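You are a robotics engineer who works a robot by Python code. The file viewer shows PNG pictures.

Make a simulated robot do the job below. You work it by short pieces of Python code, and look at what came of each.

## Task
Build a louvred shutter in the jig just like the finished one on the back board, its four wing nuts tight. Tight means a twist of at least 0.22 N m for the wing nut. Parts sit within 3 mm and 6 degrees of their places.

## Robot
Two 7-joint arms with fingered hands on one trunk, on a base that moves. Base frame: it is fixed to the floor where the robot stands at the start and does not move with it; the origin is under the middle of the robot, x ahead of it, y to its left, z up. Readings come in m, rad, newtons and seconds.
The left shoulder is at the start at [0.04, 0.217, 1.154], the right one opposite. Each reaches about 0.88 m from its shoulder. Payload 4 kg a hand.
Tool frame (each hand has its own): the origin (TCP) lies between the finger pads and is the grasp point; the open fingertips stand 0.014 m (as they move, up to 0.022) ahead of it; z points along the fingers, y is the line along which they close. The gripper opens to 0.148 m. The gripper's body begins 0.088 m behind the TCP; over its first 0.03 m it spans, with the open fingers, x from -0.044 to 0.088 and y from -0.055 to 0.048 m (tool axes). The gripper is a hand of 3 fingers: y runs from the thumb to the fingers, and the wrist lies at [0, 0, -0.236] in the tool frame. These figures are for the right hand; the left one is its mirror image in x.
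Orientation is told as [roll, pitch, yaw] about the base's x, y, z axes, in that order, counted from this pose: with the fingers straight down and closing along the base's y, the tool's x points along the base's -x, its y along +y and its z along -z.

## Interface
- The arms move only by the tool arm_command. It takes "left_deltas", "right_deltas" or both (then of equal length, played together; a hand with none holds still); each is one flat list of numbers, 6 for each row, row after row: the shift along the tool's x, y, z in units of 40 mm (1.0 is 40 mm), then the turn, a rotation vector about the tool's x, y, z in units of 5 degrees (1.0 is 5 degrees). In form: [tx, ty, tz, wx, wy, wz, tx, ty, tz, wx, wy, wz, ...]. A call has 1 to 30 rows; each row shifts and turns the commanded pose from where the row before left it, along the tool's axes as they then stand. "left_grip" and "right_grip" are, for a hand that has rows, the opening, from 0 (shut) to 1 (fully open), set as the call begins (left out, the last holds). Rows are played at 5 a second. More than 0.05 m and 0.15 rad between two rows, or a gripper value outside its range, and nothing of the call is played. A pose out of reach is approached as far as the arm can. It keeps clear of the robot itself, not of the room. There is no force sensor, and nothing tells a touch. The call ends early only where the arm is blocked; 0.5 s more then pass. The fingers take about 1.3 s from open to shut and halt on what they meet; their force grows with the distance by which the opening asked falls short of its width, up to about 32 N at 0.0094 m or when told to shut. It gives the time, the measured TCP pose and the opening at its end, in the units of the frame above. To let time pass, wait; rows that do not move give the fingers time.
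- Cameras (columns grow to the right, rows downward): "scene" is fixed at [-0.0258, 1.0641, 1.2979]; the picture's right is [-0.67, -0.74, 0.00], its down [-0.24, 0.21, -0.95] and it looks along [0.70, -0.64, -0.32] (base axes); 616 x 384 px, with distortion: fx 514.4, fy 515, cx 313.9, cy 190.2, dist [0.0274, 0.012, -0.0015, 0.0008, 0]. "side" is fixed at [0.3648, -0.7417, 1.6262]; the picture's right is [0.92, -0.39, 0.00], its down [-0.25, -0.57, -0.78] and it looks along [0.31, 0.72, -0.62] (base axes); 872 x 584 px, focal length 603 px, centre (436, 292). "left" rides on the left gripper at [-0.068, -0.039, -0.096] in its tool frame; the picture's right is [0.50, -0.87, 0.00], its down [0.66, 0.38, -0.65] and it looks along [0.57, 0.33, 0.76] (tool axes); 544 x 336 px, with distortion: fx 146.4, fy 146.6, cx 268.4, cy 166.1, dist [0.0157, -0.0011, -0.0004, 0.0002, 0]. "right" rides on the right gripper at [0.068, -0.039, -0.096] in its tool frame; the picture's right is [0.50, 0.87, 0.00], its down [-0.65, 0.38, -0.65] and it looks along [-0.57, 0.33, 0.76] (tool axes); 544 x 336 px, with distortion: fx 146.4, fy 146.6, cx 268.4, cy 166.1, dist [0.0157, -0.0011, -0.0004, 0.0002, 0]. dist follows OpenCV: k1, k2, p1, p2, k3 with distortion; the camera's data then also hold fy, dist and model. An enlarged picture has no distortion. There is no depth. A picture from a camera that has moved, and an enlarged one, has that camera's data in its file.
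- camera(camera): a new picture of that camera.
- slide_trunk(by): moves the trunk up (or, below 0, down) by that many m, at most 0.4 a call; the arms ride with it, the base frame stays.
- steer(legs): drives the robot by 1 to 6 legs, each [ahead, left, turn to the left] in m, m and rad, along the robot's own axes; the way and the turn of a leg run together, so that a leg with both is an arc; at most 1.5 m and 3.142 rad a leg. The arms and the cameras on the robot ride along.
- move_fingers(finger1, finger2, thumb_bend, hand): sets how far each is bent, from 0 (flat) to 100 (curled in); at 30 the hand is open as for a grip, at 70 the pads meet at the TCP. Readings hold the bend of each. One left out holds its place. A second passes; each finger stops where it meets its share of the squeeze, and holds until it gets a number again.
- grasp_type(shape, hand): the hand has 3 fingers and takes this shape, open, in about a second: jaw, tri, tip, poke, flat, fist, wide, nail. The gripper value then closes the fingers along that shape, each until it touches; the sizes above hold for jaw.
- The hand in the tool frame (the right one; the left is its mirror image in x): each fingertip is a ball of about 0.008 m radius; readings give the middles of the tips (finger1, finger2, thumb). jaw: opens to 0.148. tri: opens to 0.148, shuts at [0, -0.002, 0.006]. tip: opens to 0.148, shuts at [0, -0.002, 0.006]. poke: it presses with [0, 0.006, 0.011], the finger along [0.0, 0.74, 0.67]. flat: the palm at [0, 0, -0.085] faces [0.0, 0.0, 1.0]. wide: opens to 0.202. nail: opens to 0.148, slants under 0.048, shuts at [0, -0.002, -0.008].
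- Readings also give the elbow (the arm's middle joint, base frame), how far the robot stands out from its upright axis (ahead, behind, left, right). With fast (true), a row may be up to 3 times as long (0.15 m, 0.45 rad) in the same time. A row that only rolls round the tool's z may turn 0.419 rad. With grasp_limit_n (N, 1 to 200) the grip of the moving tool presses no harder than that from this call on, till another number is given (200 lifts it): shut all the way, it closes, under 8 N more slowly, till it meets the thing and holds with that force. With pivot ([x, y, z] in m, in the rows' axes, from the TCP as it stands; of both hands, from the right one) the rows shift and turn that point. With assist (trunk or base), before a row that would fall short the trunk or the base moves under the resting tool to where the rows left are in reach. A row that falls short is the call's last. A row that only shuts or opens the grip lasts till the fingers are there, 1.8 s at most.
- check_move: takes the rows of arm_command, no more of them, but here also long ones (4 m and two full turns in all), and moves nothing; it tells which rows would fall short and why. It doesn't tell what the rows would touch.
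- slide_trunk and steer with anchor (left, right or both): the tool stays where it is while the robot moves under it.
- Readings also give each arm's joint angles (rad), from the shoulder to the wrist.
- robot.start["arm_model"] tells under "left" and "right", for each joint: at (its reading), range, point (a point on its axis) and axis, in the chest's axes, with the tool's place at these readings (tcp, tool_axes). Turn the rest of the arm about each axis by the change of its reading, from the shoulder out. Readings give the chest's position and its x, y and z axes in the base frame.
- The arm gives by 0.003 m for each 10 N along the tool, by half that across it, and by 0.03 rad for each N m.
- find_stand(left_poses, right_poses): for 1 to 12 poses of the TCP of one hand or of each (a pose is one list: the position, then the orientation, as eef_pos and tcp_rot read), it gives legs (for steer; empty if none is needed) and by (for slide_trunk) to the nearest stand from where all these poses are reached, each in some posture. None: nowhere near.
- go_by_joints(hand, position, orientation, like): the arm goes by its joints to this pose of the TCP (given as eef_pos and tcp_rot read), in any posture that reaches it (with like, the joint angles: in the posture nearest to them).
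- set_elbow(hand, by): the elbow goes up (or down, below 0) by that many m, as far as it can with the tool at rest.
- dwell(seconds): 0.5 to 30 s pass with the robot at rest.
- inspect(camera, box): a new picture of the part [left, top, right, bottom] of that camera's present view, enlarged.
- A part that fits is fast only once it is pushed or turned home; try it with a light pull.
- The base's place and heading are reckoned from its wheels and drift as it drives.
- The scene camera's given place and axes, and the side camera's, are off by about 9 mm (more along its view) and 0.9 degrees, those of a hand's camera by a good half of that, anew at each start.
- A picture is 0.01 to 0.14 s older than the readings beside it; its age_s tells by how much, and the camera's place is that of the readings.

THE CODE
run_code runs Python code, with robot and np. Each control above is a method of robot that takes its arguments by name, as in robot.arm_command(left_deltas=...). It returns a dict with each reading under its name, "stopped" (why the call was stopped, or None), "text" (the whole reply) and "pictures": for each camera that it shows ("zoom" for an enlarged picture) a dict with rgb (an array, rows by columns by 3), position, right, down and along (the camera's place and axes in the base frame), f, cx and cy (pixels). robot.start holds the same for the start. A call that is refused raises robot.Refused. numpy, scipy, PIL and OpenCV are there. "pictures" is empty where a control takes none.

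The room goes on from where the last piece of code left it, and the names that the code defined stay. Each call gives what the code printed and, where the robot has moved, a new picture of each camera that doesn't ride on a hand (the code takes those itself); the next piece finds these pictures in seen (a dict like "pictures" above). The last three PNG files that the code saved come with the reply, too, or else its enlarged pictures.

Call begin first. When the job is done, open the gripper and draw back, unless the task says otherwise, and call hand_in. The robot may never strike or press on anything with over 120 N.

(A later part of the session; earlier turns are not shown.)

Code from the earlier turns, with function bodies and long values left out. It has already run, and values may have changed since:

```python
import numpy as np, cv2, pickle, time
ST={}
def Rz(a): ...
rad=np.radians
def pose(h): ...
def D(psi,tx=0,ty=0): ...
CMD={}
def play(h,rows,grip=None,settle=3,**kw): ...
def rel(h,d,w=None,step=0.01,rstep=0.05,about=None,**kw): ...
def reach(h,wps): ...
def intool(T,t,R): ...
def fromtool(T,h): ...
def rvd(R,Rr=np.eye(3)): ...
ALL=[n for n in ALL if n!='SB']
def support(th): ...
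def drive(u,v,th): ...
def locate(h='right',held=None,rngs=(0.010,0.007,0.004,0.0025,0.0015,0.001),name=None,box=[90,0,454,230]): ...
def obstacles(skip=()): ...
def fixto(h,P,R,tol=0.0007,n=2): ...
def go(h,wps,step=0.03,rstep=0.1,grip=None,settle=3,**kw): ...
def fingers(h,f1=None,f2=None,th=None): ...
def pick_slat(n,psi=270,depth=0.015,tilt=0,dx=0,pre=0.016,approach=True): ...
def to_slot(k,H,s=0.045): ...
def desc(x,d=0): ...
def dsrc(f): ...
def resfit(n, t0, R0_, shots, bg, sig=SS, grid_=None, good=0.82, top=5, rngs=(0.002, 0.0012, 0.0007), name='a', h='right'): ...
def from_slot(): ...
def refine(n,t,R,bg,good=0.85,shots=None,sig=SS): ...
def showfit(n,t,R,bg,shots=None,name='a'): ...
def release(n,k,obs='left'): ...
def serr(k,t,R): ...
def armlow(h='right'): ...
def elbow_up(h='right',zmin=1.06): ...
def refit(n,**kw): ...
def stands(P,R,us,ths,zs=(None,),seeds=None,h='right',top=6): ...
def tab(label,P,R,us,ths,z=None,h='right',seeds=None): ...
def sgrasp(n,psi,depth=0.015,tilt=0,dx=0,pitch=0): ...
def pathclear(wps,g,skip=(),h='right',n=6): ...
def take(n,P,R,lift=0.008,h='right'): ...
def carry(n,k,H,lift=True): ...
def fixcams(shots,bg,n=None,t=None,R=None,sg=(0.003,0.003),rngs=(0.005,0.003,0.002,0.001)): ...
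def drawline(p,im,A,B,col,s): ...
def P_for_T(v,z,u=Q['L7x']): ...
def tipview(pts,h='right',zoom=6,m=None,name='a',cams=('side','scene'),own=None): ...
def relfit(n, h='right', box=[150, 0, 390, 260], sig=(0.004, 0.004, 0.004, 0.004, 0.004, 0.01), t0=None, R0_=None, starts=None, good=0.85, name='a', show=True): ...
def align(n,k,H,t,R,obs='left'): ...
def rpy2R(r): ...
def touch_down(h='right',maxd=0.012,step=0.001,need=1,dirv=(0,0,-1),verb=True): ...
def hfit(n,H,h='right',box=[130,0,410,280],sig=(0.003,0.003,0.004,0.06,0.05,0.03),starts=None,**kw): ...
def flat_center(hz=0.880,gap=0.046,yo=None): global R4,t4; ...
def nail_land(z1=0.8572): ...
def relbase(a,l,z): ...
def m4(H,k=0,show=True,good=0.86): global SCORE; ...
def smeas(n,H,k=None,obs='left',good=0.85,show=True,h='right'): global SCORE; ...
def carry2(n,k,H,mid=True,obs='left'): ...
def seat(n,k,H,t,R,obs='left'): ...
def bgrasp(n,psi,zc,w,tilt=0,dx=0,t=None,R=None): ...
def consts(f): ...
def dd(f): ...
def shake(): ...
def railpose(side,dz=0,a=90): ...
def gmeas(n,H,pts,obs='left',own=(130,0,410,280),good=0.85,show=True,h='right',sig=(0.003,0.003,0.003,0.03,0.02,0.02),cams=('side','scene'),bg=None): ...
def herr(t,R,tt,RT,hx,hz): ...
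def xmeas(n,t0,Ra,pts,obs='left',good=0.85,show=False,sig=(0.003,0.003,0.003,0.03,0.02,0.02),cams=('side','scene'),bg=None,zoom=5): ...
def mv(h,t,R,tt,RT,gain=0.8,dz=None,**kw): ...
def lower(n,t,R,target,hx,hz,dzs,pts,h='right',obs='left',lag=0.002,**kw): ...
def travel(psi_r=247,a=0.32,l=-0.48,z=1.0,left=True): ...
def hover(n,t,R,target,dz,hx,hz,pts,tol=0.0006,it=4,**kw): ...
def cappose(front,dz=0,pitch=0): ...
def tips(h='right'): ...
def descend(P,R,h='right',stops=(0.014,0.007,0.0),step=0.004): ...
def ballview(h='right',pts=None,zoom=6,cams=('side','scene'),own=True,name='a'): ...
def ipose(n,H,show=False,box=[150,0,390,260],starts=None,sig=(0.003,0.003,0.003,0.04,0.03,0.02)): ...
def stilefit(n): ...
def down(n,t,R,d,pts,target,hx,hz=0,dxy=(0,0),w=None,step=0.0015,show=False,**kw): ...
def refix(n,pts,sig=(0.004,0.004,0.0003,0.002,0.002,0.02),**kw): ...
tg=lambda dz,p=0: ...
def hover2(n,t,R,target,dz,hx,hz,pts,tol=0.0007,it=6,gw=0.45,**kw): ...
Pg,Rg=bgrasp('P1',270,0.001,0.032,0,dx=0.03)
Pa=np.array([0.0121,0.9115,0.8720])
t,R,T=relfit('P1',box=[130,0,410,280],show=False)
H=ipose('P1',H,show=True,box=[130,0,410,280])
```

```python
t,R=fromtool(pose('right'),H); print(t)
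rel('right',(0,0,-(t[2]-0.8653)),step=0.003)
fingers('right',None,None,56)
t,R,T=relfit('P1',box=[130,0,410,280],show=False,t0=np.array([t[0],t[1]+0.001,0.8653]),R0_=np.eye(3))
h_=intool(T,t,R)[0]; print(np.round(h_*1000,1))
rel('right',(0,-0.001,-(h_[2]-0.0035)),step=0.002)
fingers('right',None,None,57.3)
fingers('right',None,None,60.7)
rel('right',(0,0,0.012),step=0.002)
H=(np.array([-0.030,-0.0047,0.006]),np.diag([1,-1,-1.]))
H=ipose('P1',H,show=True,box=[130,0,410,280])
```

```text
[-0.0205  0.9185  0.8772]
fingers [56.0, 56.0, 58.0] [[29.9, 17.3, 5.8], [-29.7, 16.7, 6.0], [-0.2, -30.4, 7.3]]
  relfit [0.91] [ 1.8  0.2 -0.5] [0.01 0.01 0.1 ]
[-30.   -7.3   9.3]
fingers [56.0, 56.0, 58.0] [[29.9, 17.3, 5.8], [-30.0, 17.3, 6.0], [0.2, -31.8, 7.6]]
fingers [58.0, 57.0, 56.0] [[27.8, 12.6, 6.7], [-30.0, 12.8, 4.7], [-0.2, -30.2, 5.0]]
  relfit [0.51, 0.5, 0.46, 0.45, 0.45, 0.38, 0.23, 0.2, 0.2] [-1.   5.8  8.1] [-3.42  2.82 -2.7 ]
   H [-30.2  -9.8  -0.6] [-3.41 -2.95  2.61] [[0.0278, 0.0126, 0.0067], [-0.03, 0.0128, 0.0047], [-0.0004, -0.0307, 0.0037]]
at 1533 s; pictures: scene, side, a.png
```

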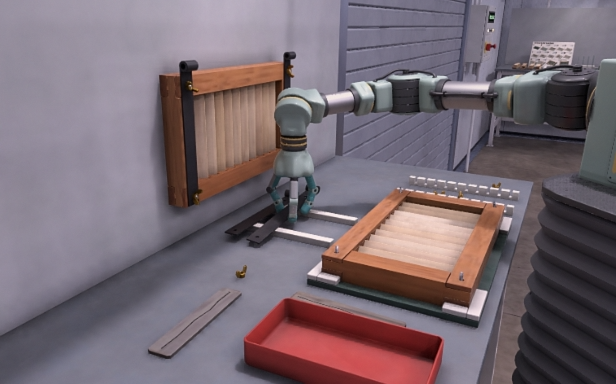

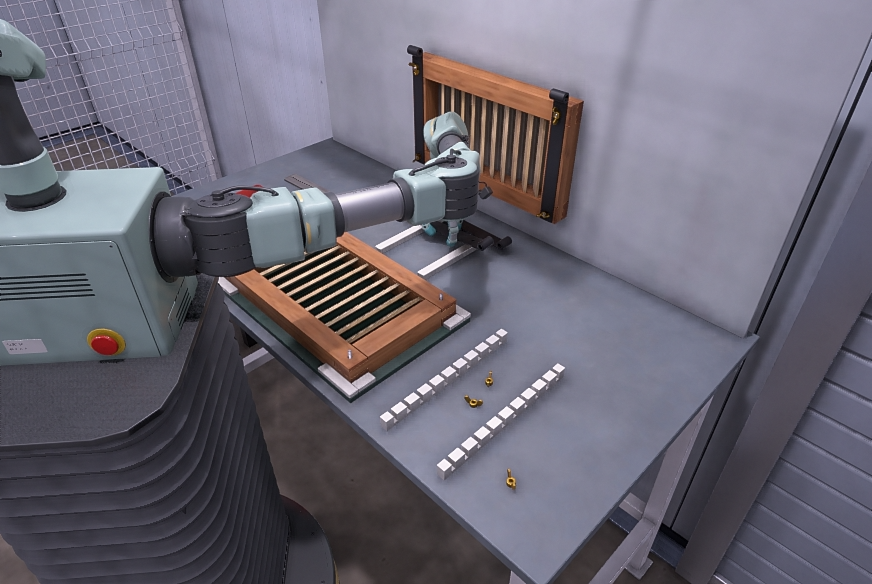

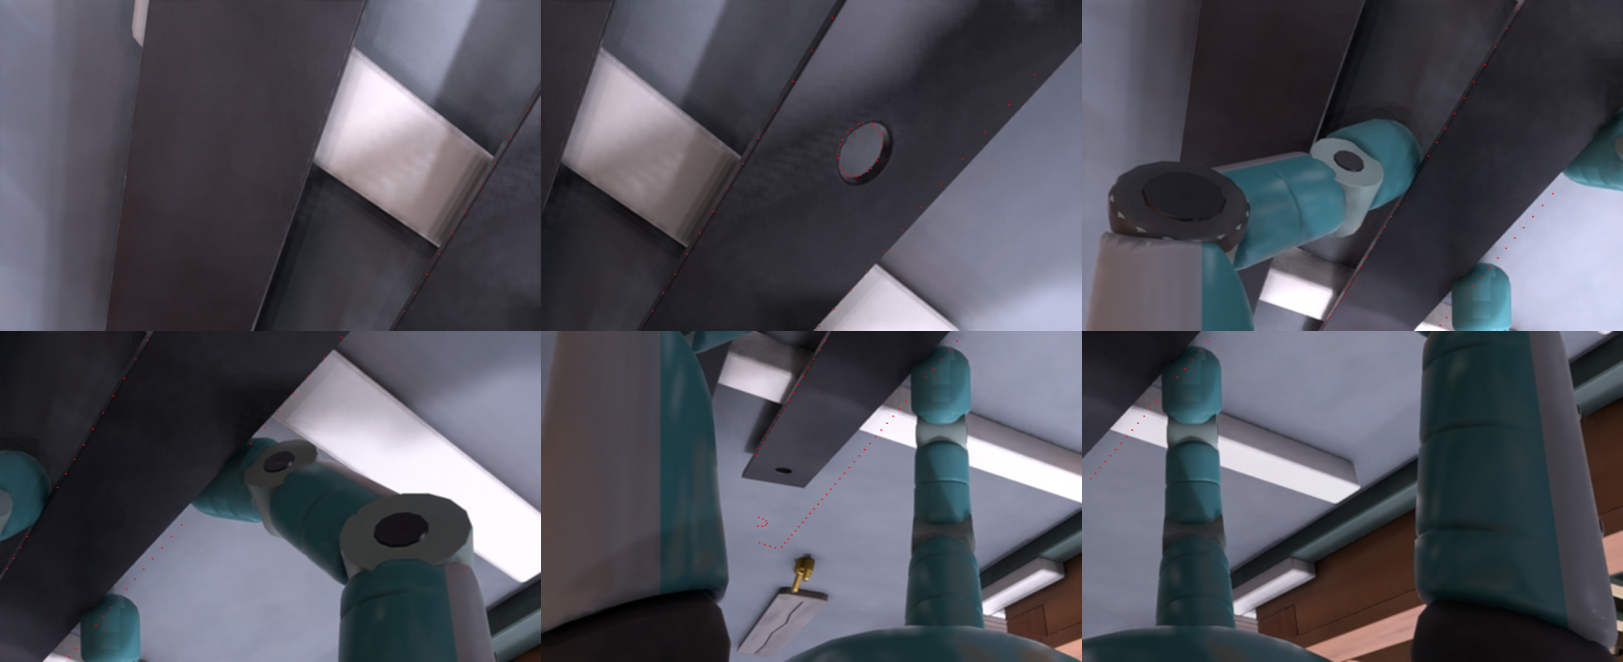

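```python
print(pose('right')[0])
ballview(own=False,name='b')
rel('right',(0,0,-0.010),step=0.002)
fingers('right',55,55,55)
fingers('right',55,55,55)
t,R,T=relfit('P1',box=[130,0,410,280],show=True,t0=np.array([-0.0185,0.9205,0.8653]),R0_=np.eye(3),starts=[(0,0,0,0,0,0),(0,0.002,0,0,0,0),(0,-0.002,0,0,0,0),(0,0.004,0,0,0,0),(0,-0.004,0,0,0,0),(0,0,0,0,0,0.03),(0,0,0,0,0,-0.03)])
print(t,rvd(R),np.round(intool(T,t,R)[0]*1000,1))
```

```text
[0.0122 0.9108 0.8807]
fingers [55.0, 56.0, 57.0] [[30.7, 18.5, 6.9], [-29.6, 17.8, 6.8], [0.3, -34.1, 7.4]]
fingers [55.0, 55.0, 55.0] [[30.7, 18.5, 6.9], [-31.1, 18.5, 5.9], [-0.6, -35.5, 5.7]]
  relfit [0.88] [-0.4 -2.  -0.6] [-0.01 -0.08  0.35]
[-0.0189  0.9185  0.8647] [-0.01 -0.08  0.35] [-30.8  -7.3   5.8]
at 1538 s; pictures: scene, side, b.png, a.png
```

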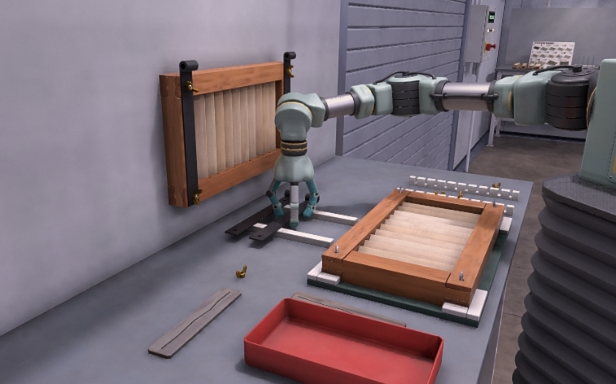

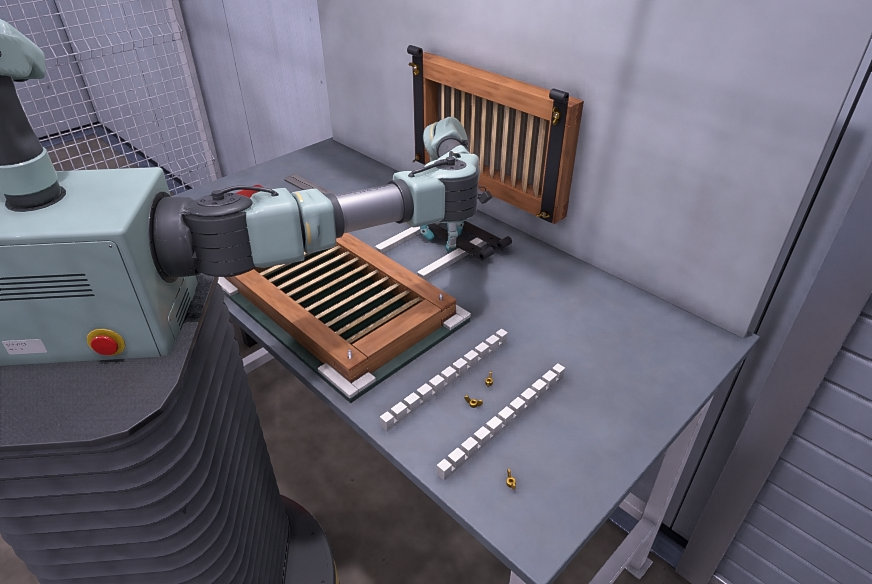

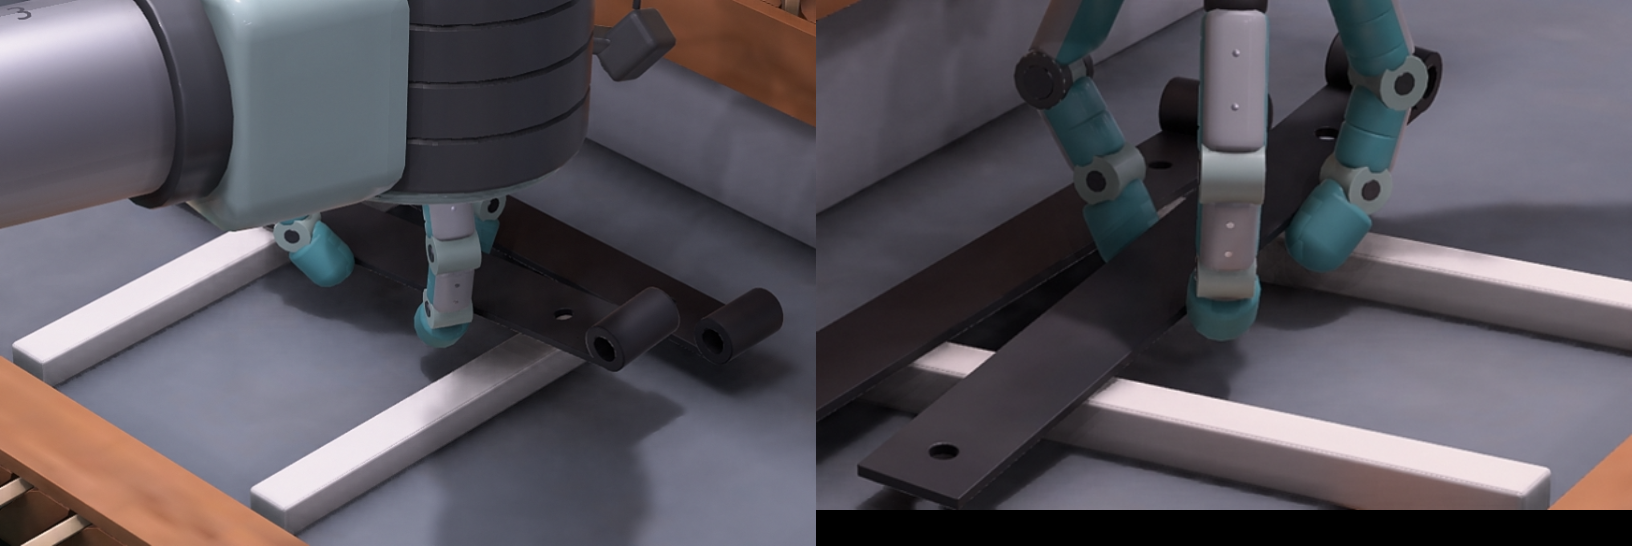

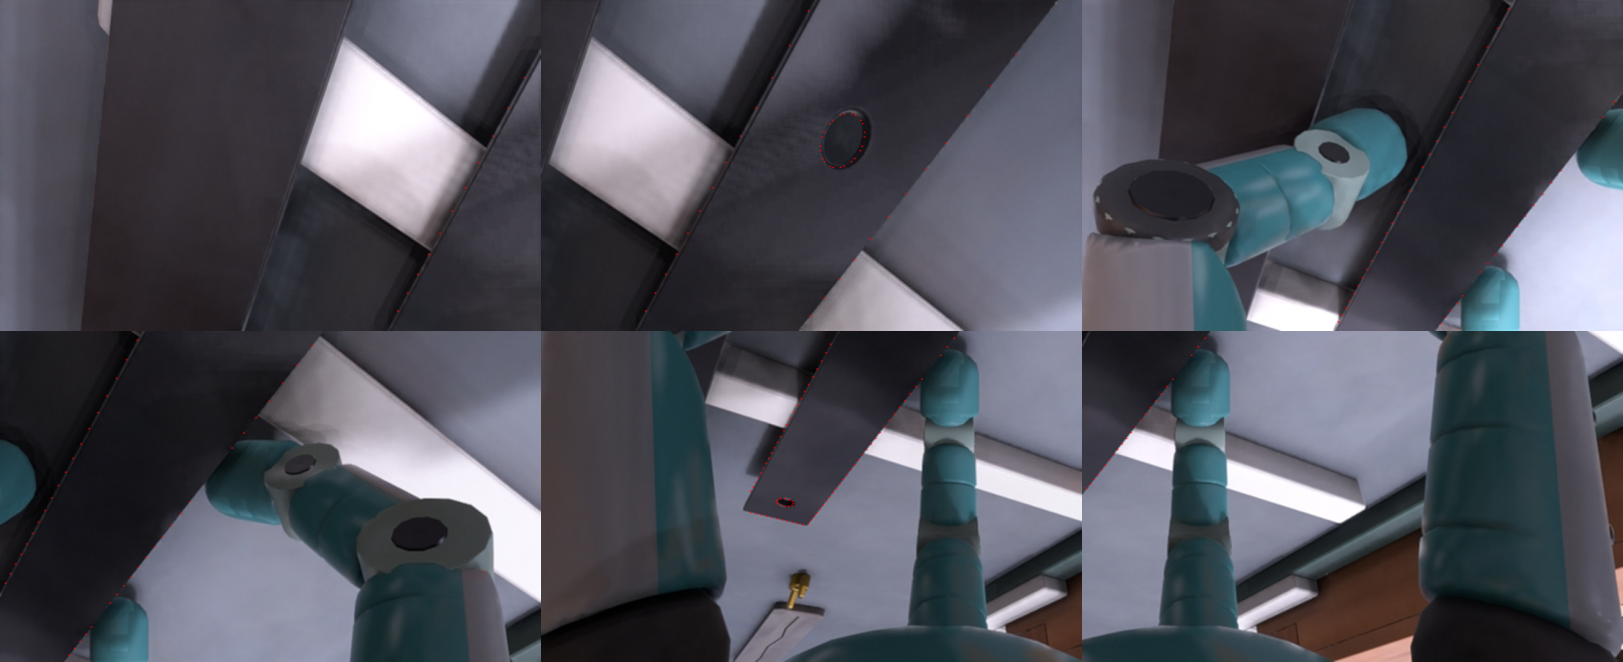

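```python
rel('right',(-0.011,-0.0008,0),step=0.004)
fingers('right',57,57,54.5)
t,R,T=relfit('P1',box=[130,0,410,280],show=False,t0=t,R0_=R)
H=intool(T,t,R); print(np.round(H[0]*1000,1))
fingers('right',None,None,57.3)
fingers('right',None,None,60.7)
H=(np.array([H[0][0],-0.0047,H[0][2]]),np.diag([1,-1,-1.]))
H=ipose('P1',H,box=[130,0,410,280])
rel('right',(0,0,0.012),step=0.002)
H=ipose('P1',H,show=True,box=[130,0,410,280])
```

```text
fingers [56.0, 56.0, 54.0] [[30.2, 17.3, 6.6], [-30.5, 17.4, 6.1], [-0.4, -36.6, 5.8]]
  relfit [0.89] [ 0.  -0.7  0.1] [0.04 0.08 0.08]
[-19.   -7.8   5.9]
fingers [56.0, 56.0, 57.0] [[30.2, 17.3, 6.6], [-30.5, 17.4, 6.1], [0.4, -31.9, 6.4]]
fingers [57.0, 57.0, 56.0] [[28.4, 15.0, 4.9], [-30.6, 12.4, 5.1], [0.4, -30.4, 3.9]]
  relfit [0.81, 0.8, 0.78, 0.74, 0.73, 0.28, 0.21, 0.16, 0.04] [-0.7  4.1  1. ] [ 1.45  0.44 -0.87]
   H [-19.5  -8.6   4.6] [ 1.5  -0.48  0.87] [[0.0284, 0.015, 0.0049], [-0.0306, 0.0124, 0.0051], [0.0004, -0.0304, 0.0039]]
  relfit [0.79, 0.78, 0.56, 0.51, 0.45, 0.44, 0.4, 0.37, 0.17] [ 2.7  0.3 -2.1] [ 0.76  5.97 -0.09]
   H [-18.   -7.5   6.7] [ 2.27 -6.59  0.93] [[0.029, 0.014, 0.0054], [-0.0306, 0.0124, 0.0051], [0.0004, -0.0304, 0.0039]]
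at 1545 s; pictures: scene, side, a.png
```

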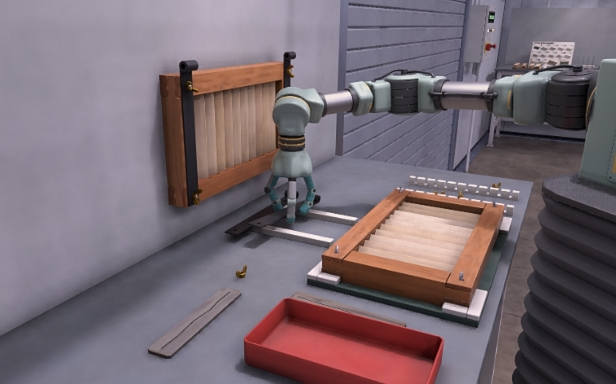

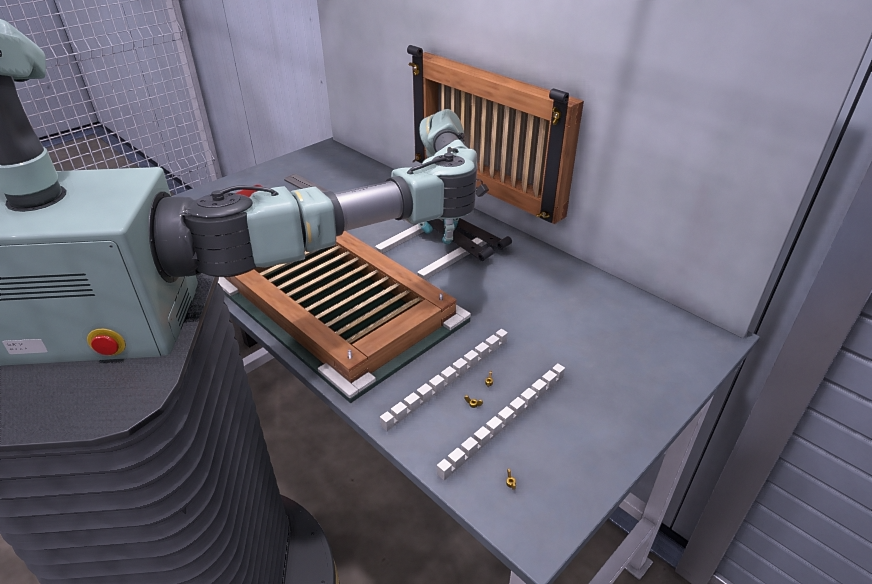

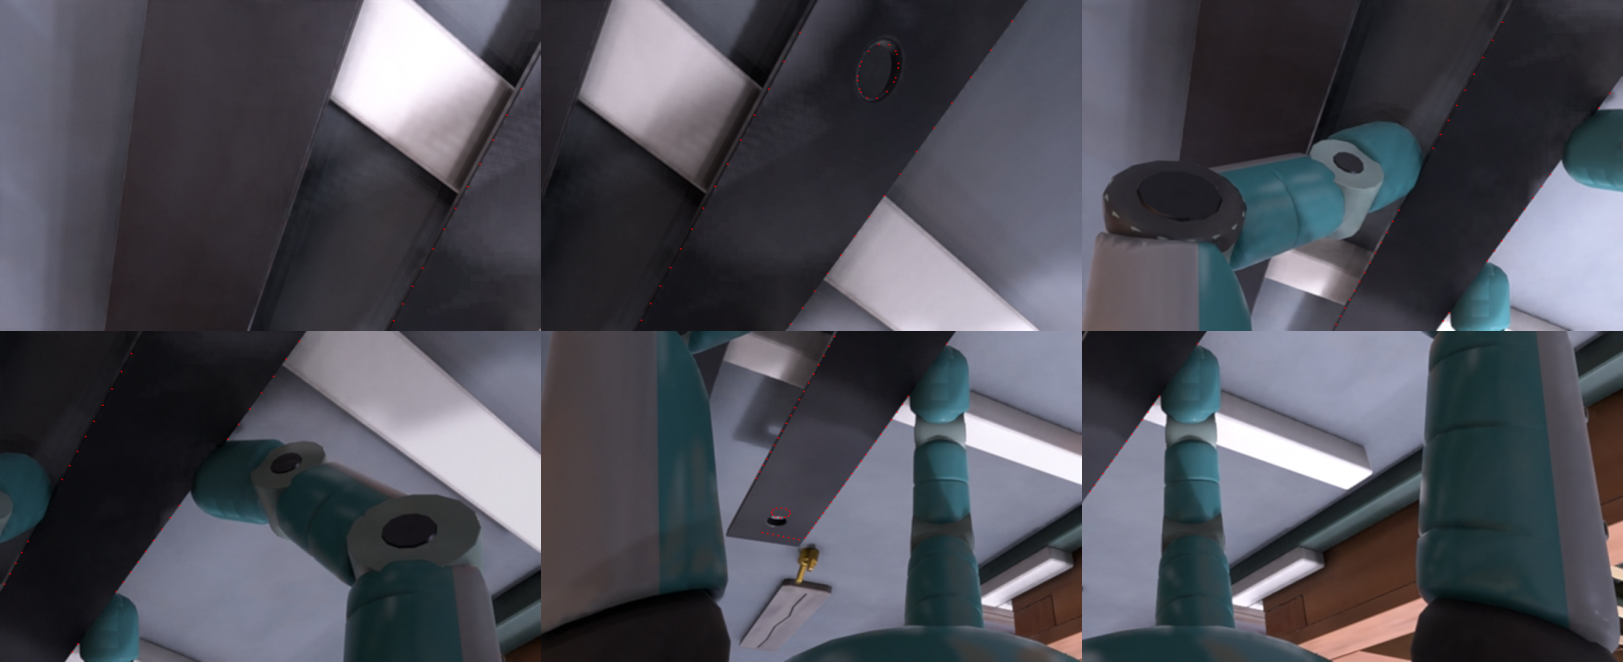

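```python
rel('right',(0,0,-0.011),step=0.002)
fingers('right',55,55,53)
fingers('right',55,55,53)
t,R,T=relfit('P1',box=[130,0,410,280],show=False,t0=np.array([-0.0189,0.9185,0.8653]),R0_=np.eye(3),starts=[(0,0,0,0,0,0),(0,0.002,0,0,0,0),(0,-0.002,0,0,0,0),(0,0.004,0,0,0,0),(0,-0.004,0,0,0,0),(0,0,0,0,0,0.03),(0,0,0,0,0,-0.03)])
h_=intool(T,t,R)[0]; print(t,rvd(R),np.round(h_*1000,1))
rel('right',(h_[0]+0.025,-(h_[1]+0.0090),-(h_[2]-0.0062)),step=0.003)
fingers('right',57,57,54)
t,R,T=relfit('P1',box=[130,0,410,280],show=False,t0=t,R0_=R)
H=intool(T,t,R); print(np.round(H[0]*1000,1))
fingers('right',None,None,59.6)
H=(np.array([H[0][0],-0.0055,H[0][2]]),np.diag([1,-1,-1.]))
H=ipose('P1',H,box=[130,0,410,280],show=True)
```

```text
fingers [55.0, 55.0, 52.0] [[32.1, 17.5, 5.5], [-31.4, 18.5, 4.7], [0.3, -39.8, 5.2]]
fingers [55.0, 55.0, 53.0] [[32.1, 17.5, 5.5], [-31.4, 18.5, 4.7], [0.5, -39.8, 6.4]]
  relfit [0.86, 0.7] [-0.3  3.   0.2] [ 0.02 -0.   -1.18]
[-0.0192  0.9215  0.8655] [ 0.02 -0.   -1.18] [-19.2 -10.7   6.5]
fingers [56.0, 56.0, 53.0] [[30.0, 17.5, 6.8], [-30.0, 16.4, 5.3], [0.4, -37.7, 6.2]]
  relfit [0.91] [ 0.6 -0.3 -1.2] [ 0.03  0.05 -0.05]
[-24.6  -9.    6.5]
fingers [57.0, 57.0, 56.0] [[29.1, 14.6, 5.4], [-29.0, 15.4, 4.5], [0.3, -30.3, 4.3]]
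  relfit [0.86, 0.23] [-0.4  3.5 -0.2] [-1.56  0.57  0.31]
   H [-24.1  -7.4   7.2] [-1.51 -0.78 -0.31] [[0.0291, 0.0146, 0.0054], [-0.029, 0.0154, 0.0045], [0.0003, -0.0303, 0.0043]]
at 1553 s; pictures: scene, side, a.png
```

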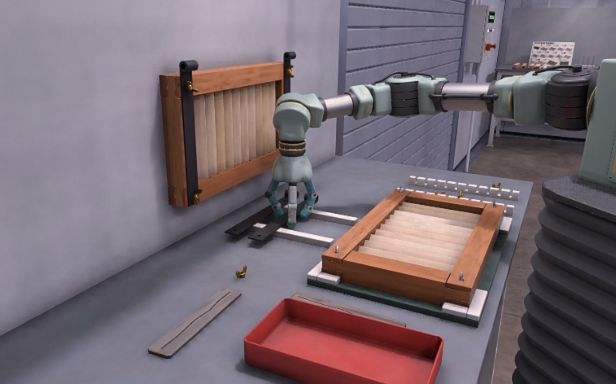

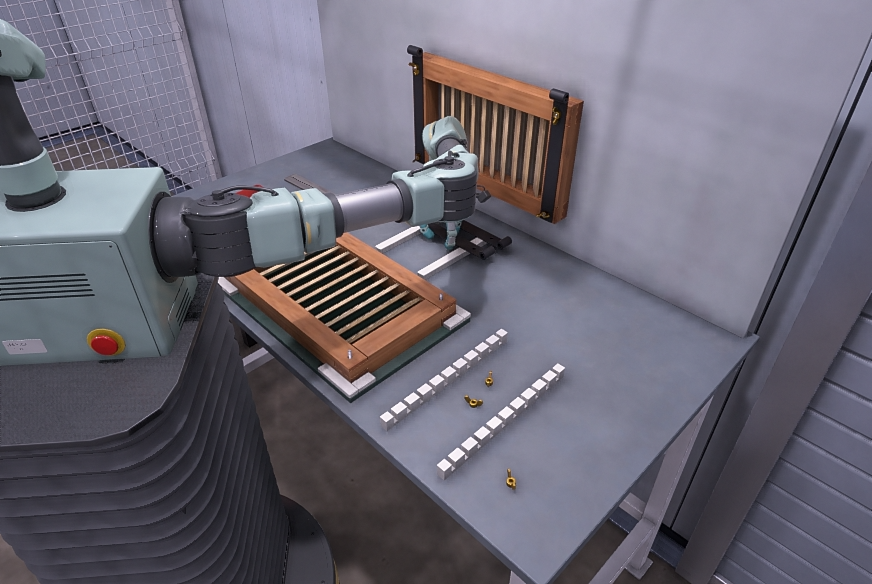

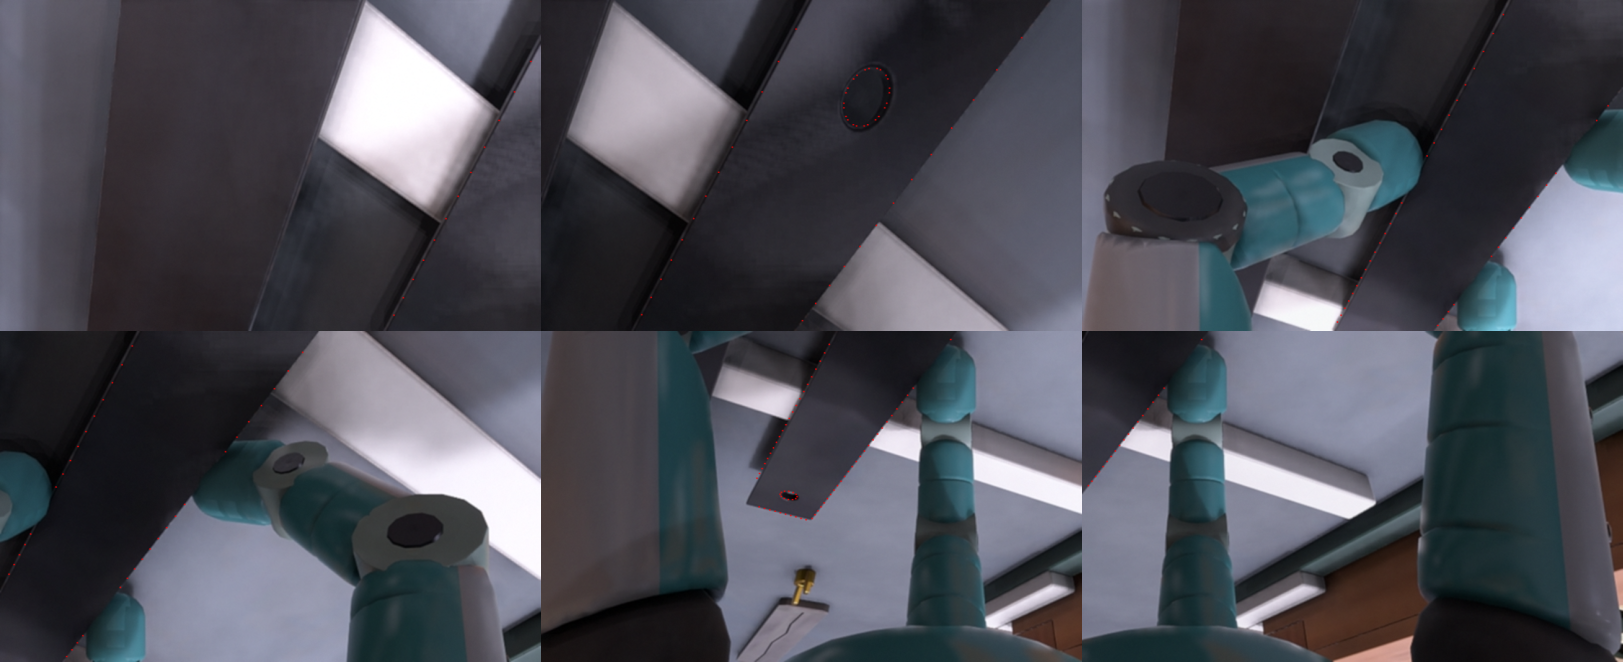

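```python
rel('right',(0,-0.003,0.012),step=0.002)
H=ipose('P1',H,box=[130,0,410,280])
def shake2(a=0.03):
    P,R_=CMD['right']
    go('right',[(P+np.array([0.0,-a,0.004]),Rz(rad(6))@R_),(P+np.array([0.01,-a*1.6,0.0]),Rz(rad(-6))@R_),(P,R_)],step=0.012,rstep=0.05)
shake2()
H=ipose('P1',H,box=[130,0,410,280],show=True)
```

```text
relfit [0.43, 0.42, 0.34, 0.33, 0.32, 0.32, 0.28, 0.24, 0.17] [-1.2  2.7  4.9] [ 0.46  5.42 -2.58]
   H [-24.9  -9.5   2.1] [-1.01 -6.37  2.02] [[0.029, 0.0175, 0.0062], [-0.0275, 0.0176, 0.0053], [0.0006, -0.0284, 0.0067]]
  relfit [0.66, 0.5, 0.49, 0.49, 0.48, 0.47, 0.47, 0.47, 0.47] [-0.1  3.8 -1.4] [ 4.43 -0.69 -1.75]
   H [-25.7 -12.4   2.7] [ 3.53 -5.84  3.65] [[0.0295, 0.0158, 0.0068], [-0.0288, 0.0155, 0.0052], [0.0001, -0.029, 0.006]]
at 1560 s; pictures: scene, side, a.png
```

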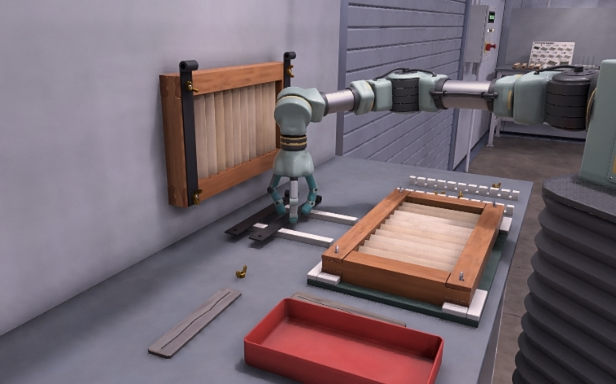

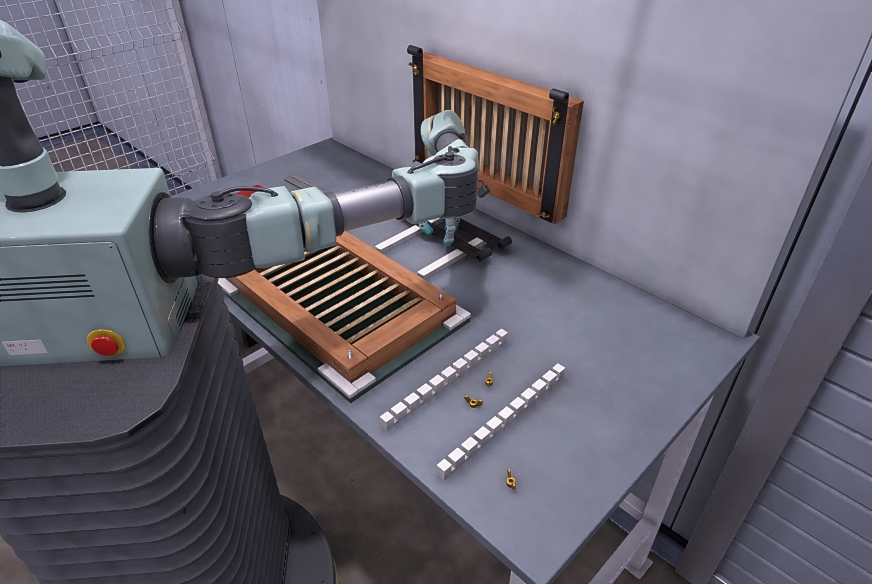

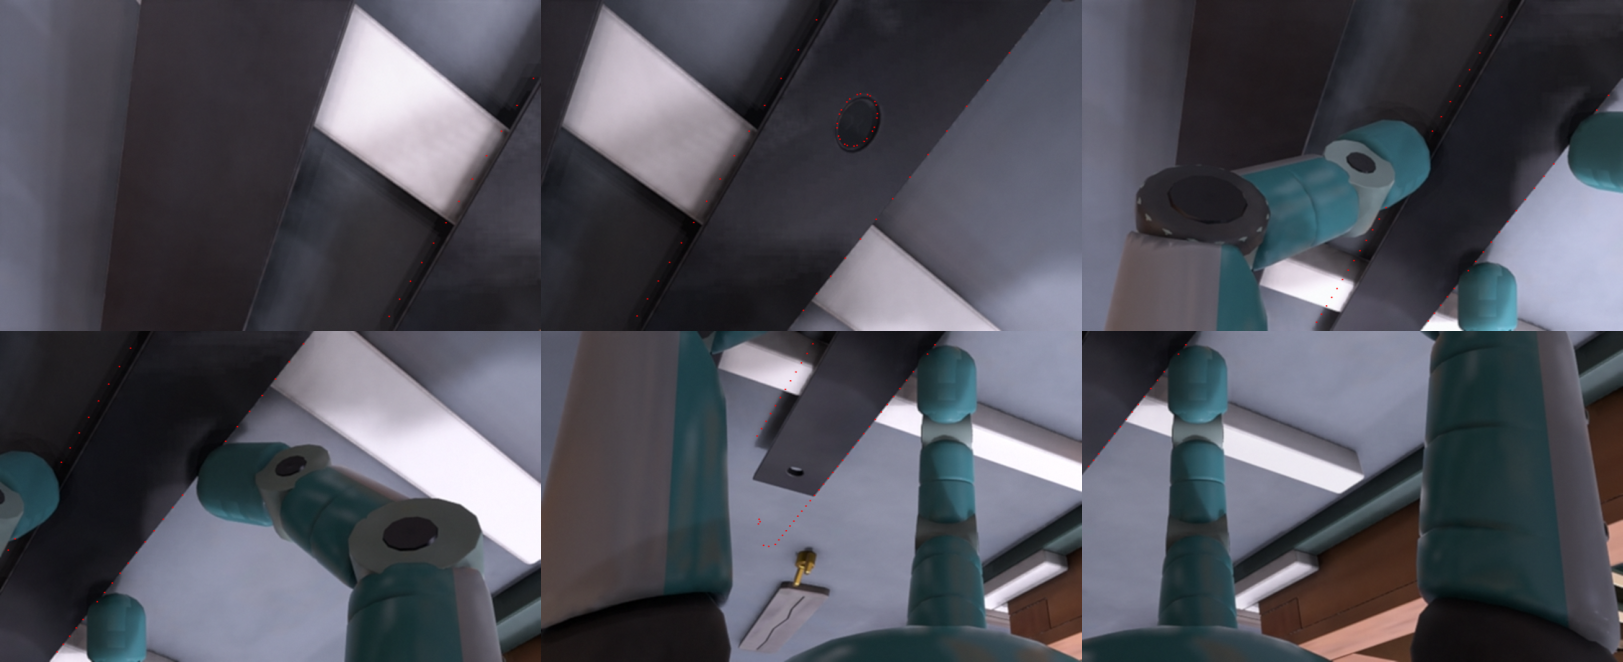

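```python
rel('right',(0,0,0.004))
fingers('right',54,54,52.5)
SP=[(-0.11,0,0),(0.11,0,0)]
def sfind(n,t0,Ra=np.eye(3),show=False):
    t,R,T=relfit(n,box=[130,0,410,280],show=show,t0=t0,R0_=Ra,starts=[(0,0,0,0,0,0),(0,0.002,0,0,0,0),(0,-0.002,0,0,0,0),(0,0.004,0,0,0,0),(0,-0.004,0,0,0,0),(0,0,0,0,0,0.03),(0,0,0,0,0,-0.03),(0,0.007,0,0,0,0),(0,-0.007,0,0,0,0)])
    h_=intool(T,t,R)[0]; print('  strap',np.round(t,4),rvd(R),'in tool',np.round(h_*1000,1))
    return t,R,h_
t,R,h_=sfind('P1',np.array([-0.0189,0.9195,0.8653]),show=True)
```

```text
fingers [54.0, 54.0, 52.0] [[31.4, 17.9, 5.8], [-32.6, 19.1, 5.4], [0.2, -40.7, 6.3]]
  relfit [0.9, 0.47, 0.12] [-0.5 -2.7 -0.3] [ 0.03  0.06 -1.12]
  strap [-0.0194  0.9168  0.865 ] [ 0.03  0.06 -1.12] in tool [-25.2  -5.1  22.1]
at 1561 s; pictures: scene, side, a.png
```

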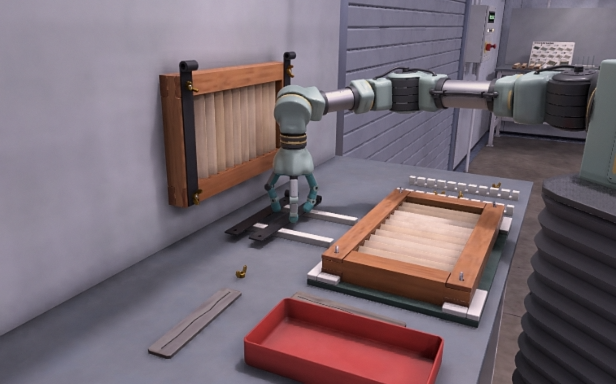

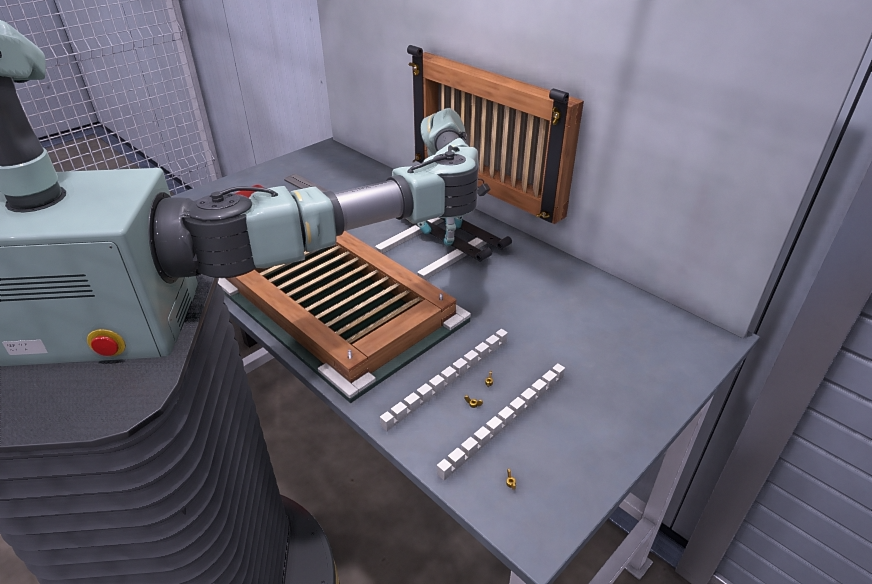

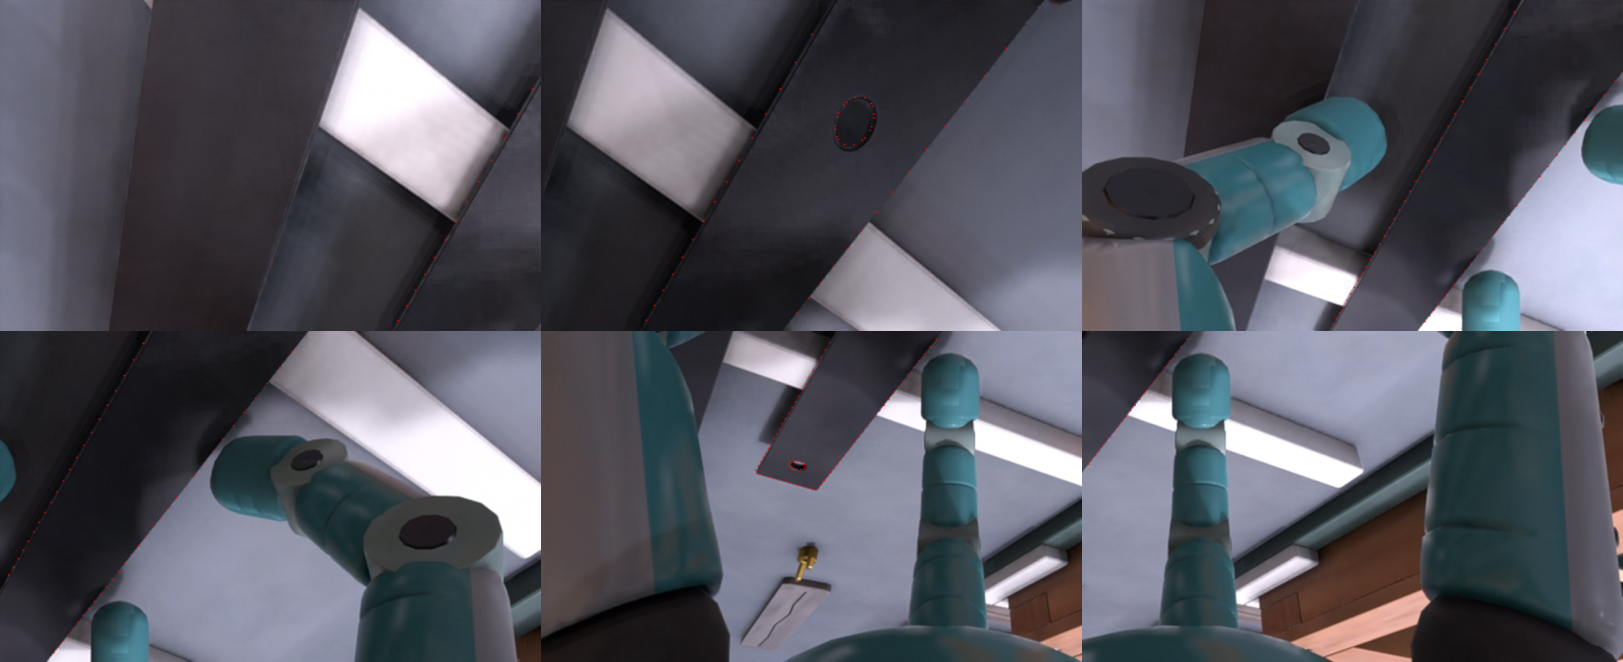

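```python
def sposition(h_,R,x=-0.025,y=-0.0105,z=0.002):
    Rt=pose('right')[1]
    a=np.arctan2(R[1,0],R[0,0])-np.arctan2(Rt[1,0],Rt[0,0])
    d=Rt@(h_-np.array([x,y,z]))
    rel('right',(d[0],d[1],0),w=np.array([0,0,a]),step=0.004)
    rel('right',(0,0,d[2]),step=0.003)
sposition(h_,R)
t,R,h_=sfind('P1',t,R)
play('right',[[0]*6],grasp_limit_n=8,settle=0)
fingers('right',57,57,55.5)
for b in (57.3,58.3,59.2):
    fingers('right',None,None,b)
t,R,h_=sfind('P1',t,R,show=True)
```

```text
relfit [0.89] [-0.2 -2.  -0.6] [-0.02 -0.1   0.03]
  strap [-0.0195  0.9147  0.8644] [ 0.01 -0.04 -1.09] in tool [-26.   -9.9   2.3]
fingers [56.0, 56.0, 55.0] [[30.1, 16.7, 5.9], [-29.8, 17.5, 5.7], [0.6, -36.1, 5.7]]
fingers [56.0, 56.0, 58.0] [[30.1, 16.7, 5.9], [-29.8, 17.5, 5.7], [-0.1, -31.8, 5.5]]
fingers [56.0, 56.0, 59.0] [[30.1, 16.7, 5.9], [-29.8, 17.5, 5.7], [0.3, -29.6, 5.9]]
fingers [56.0, 56.0, 58.0] [[30.1, 16.7, 5.9], [-29.8, 17.5, 5.7], [0.0, -28.3, 6.6]]
  relfit [0.88, 0.25, 0.1] [ 0.3 -4.8  0.1] [-0.01 -0.01  0.92]
  strap [-0.0192  0.9099  0.8645] [ 0.   -0.05 -0.17] in tool [-25.8  -5.1   1.9]
at 1570 s; pictures: scene, side, a.png
```

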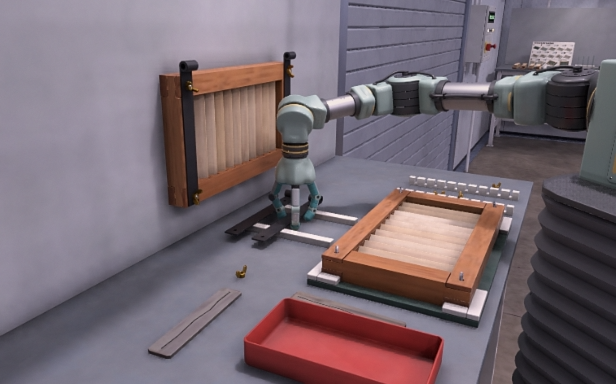

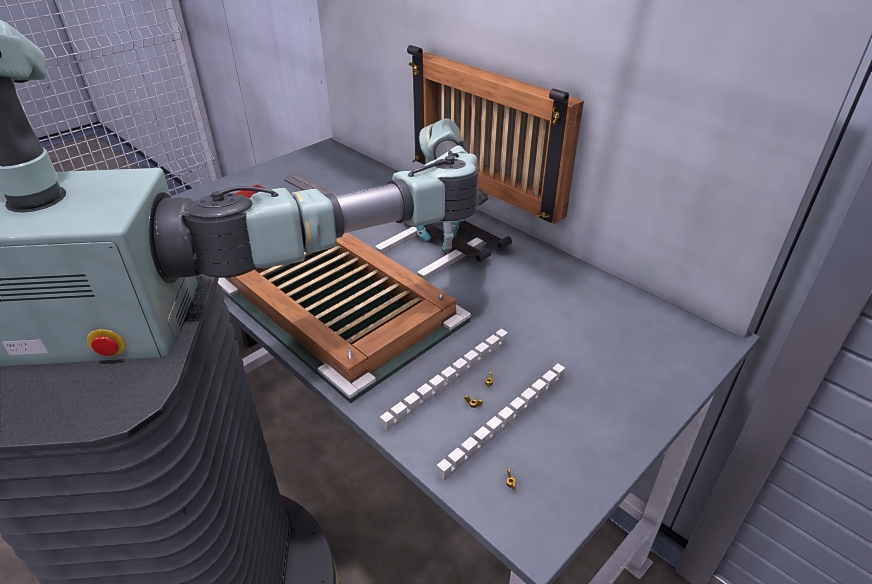

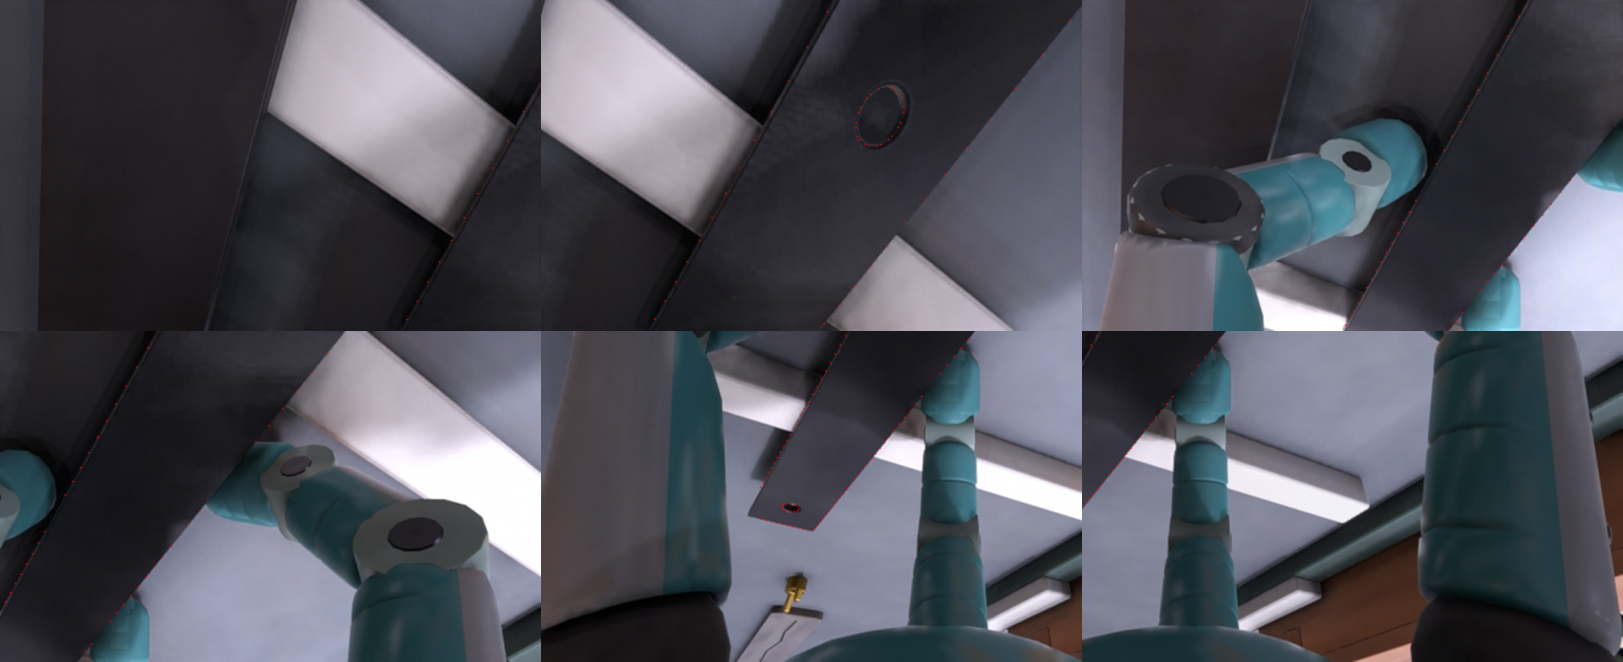

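```python
fingers('right',None,None,60.0)
fingers('right',None,None,60.6)
H=(np.array([-0.0258,-0.004,0.002]),np.diag([1,-1,-1.]))
H=ipose('P1',H,box=[130,0,410,280])
rel('right',(0,0,0.012),step=0.002)
H=ipose('P1',H,box=[130,0,410,280],show=True)
```

```text
fingers [56.0, 56.0, 60.0] [[30.1, 16.7, 5.9], [-29.1, 17.4, 6.3], [0.3, -26.6, 6.3]]
fingers [56.0, 56.0, 58.0] [[29.9, 17.7, 5.6], [-30.4, 16.7, 5.7], [-0.2, -27.1, 4.1]]
  relfit [0.91] [0.2 0.1 1.7] [0.26 0.21 0.47]
   H [-25.5  -5.2   1.7] [ 0.07 -0.31 -0.46] [[0.0299, 0.0177, 0.0056], [-0.0304, 0.0167, 0.0057], [-0.0002, -0.0271, 0.0041]]
  relfit [0.52, 0.5, 0.37, 0.37, 0.37, 0.32, 0.3, 0.28, 0.06] [-1.3  1.9 -5.7] [ 4.18  1.95 -0.55]
   H [-26.   -6.7   8. ] [ 4.33 -2.19  0.06] [[0.0298, 0.0165, 0.0059], [-0.0291, 0.0174, 0.0072], [0.0006, -0.0263, 0.0059]]
at 1575 s; pictures: scene, side, a.png
```

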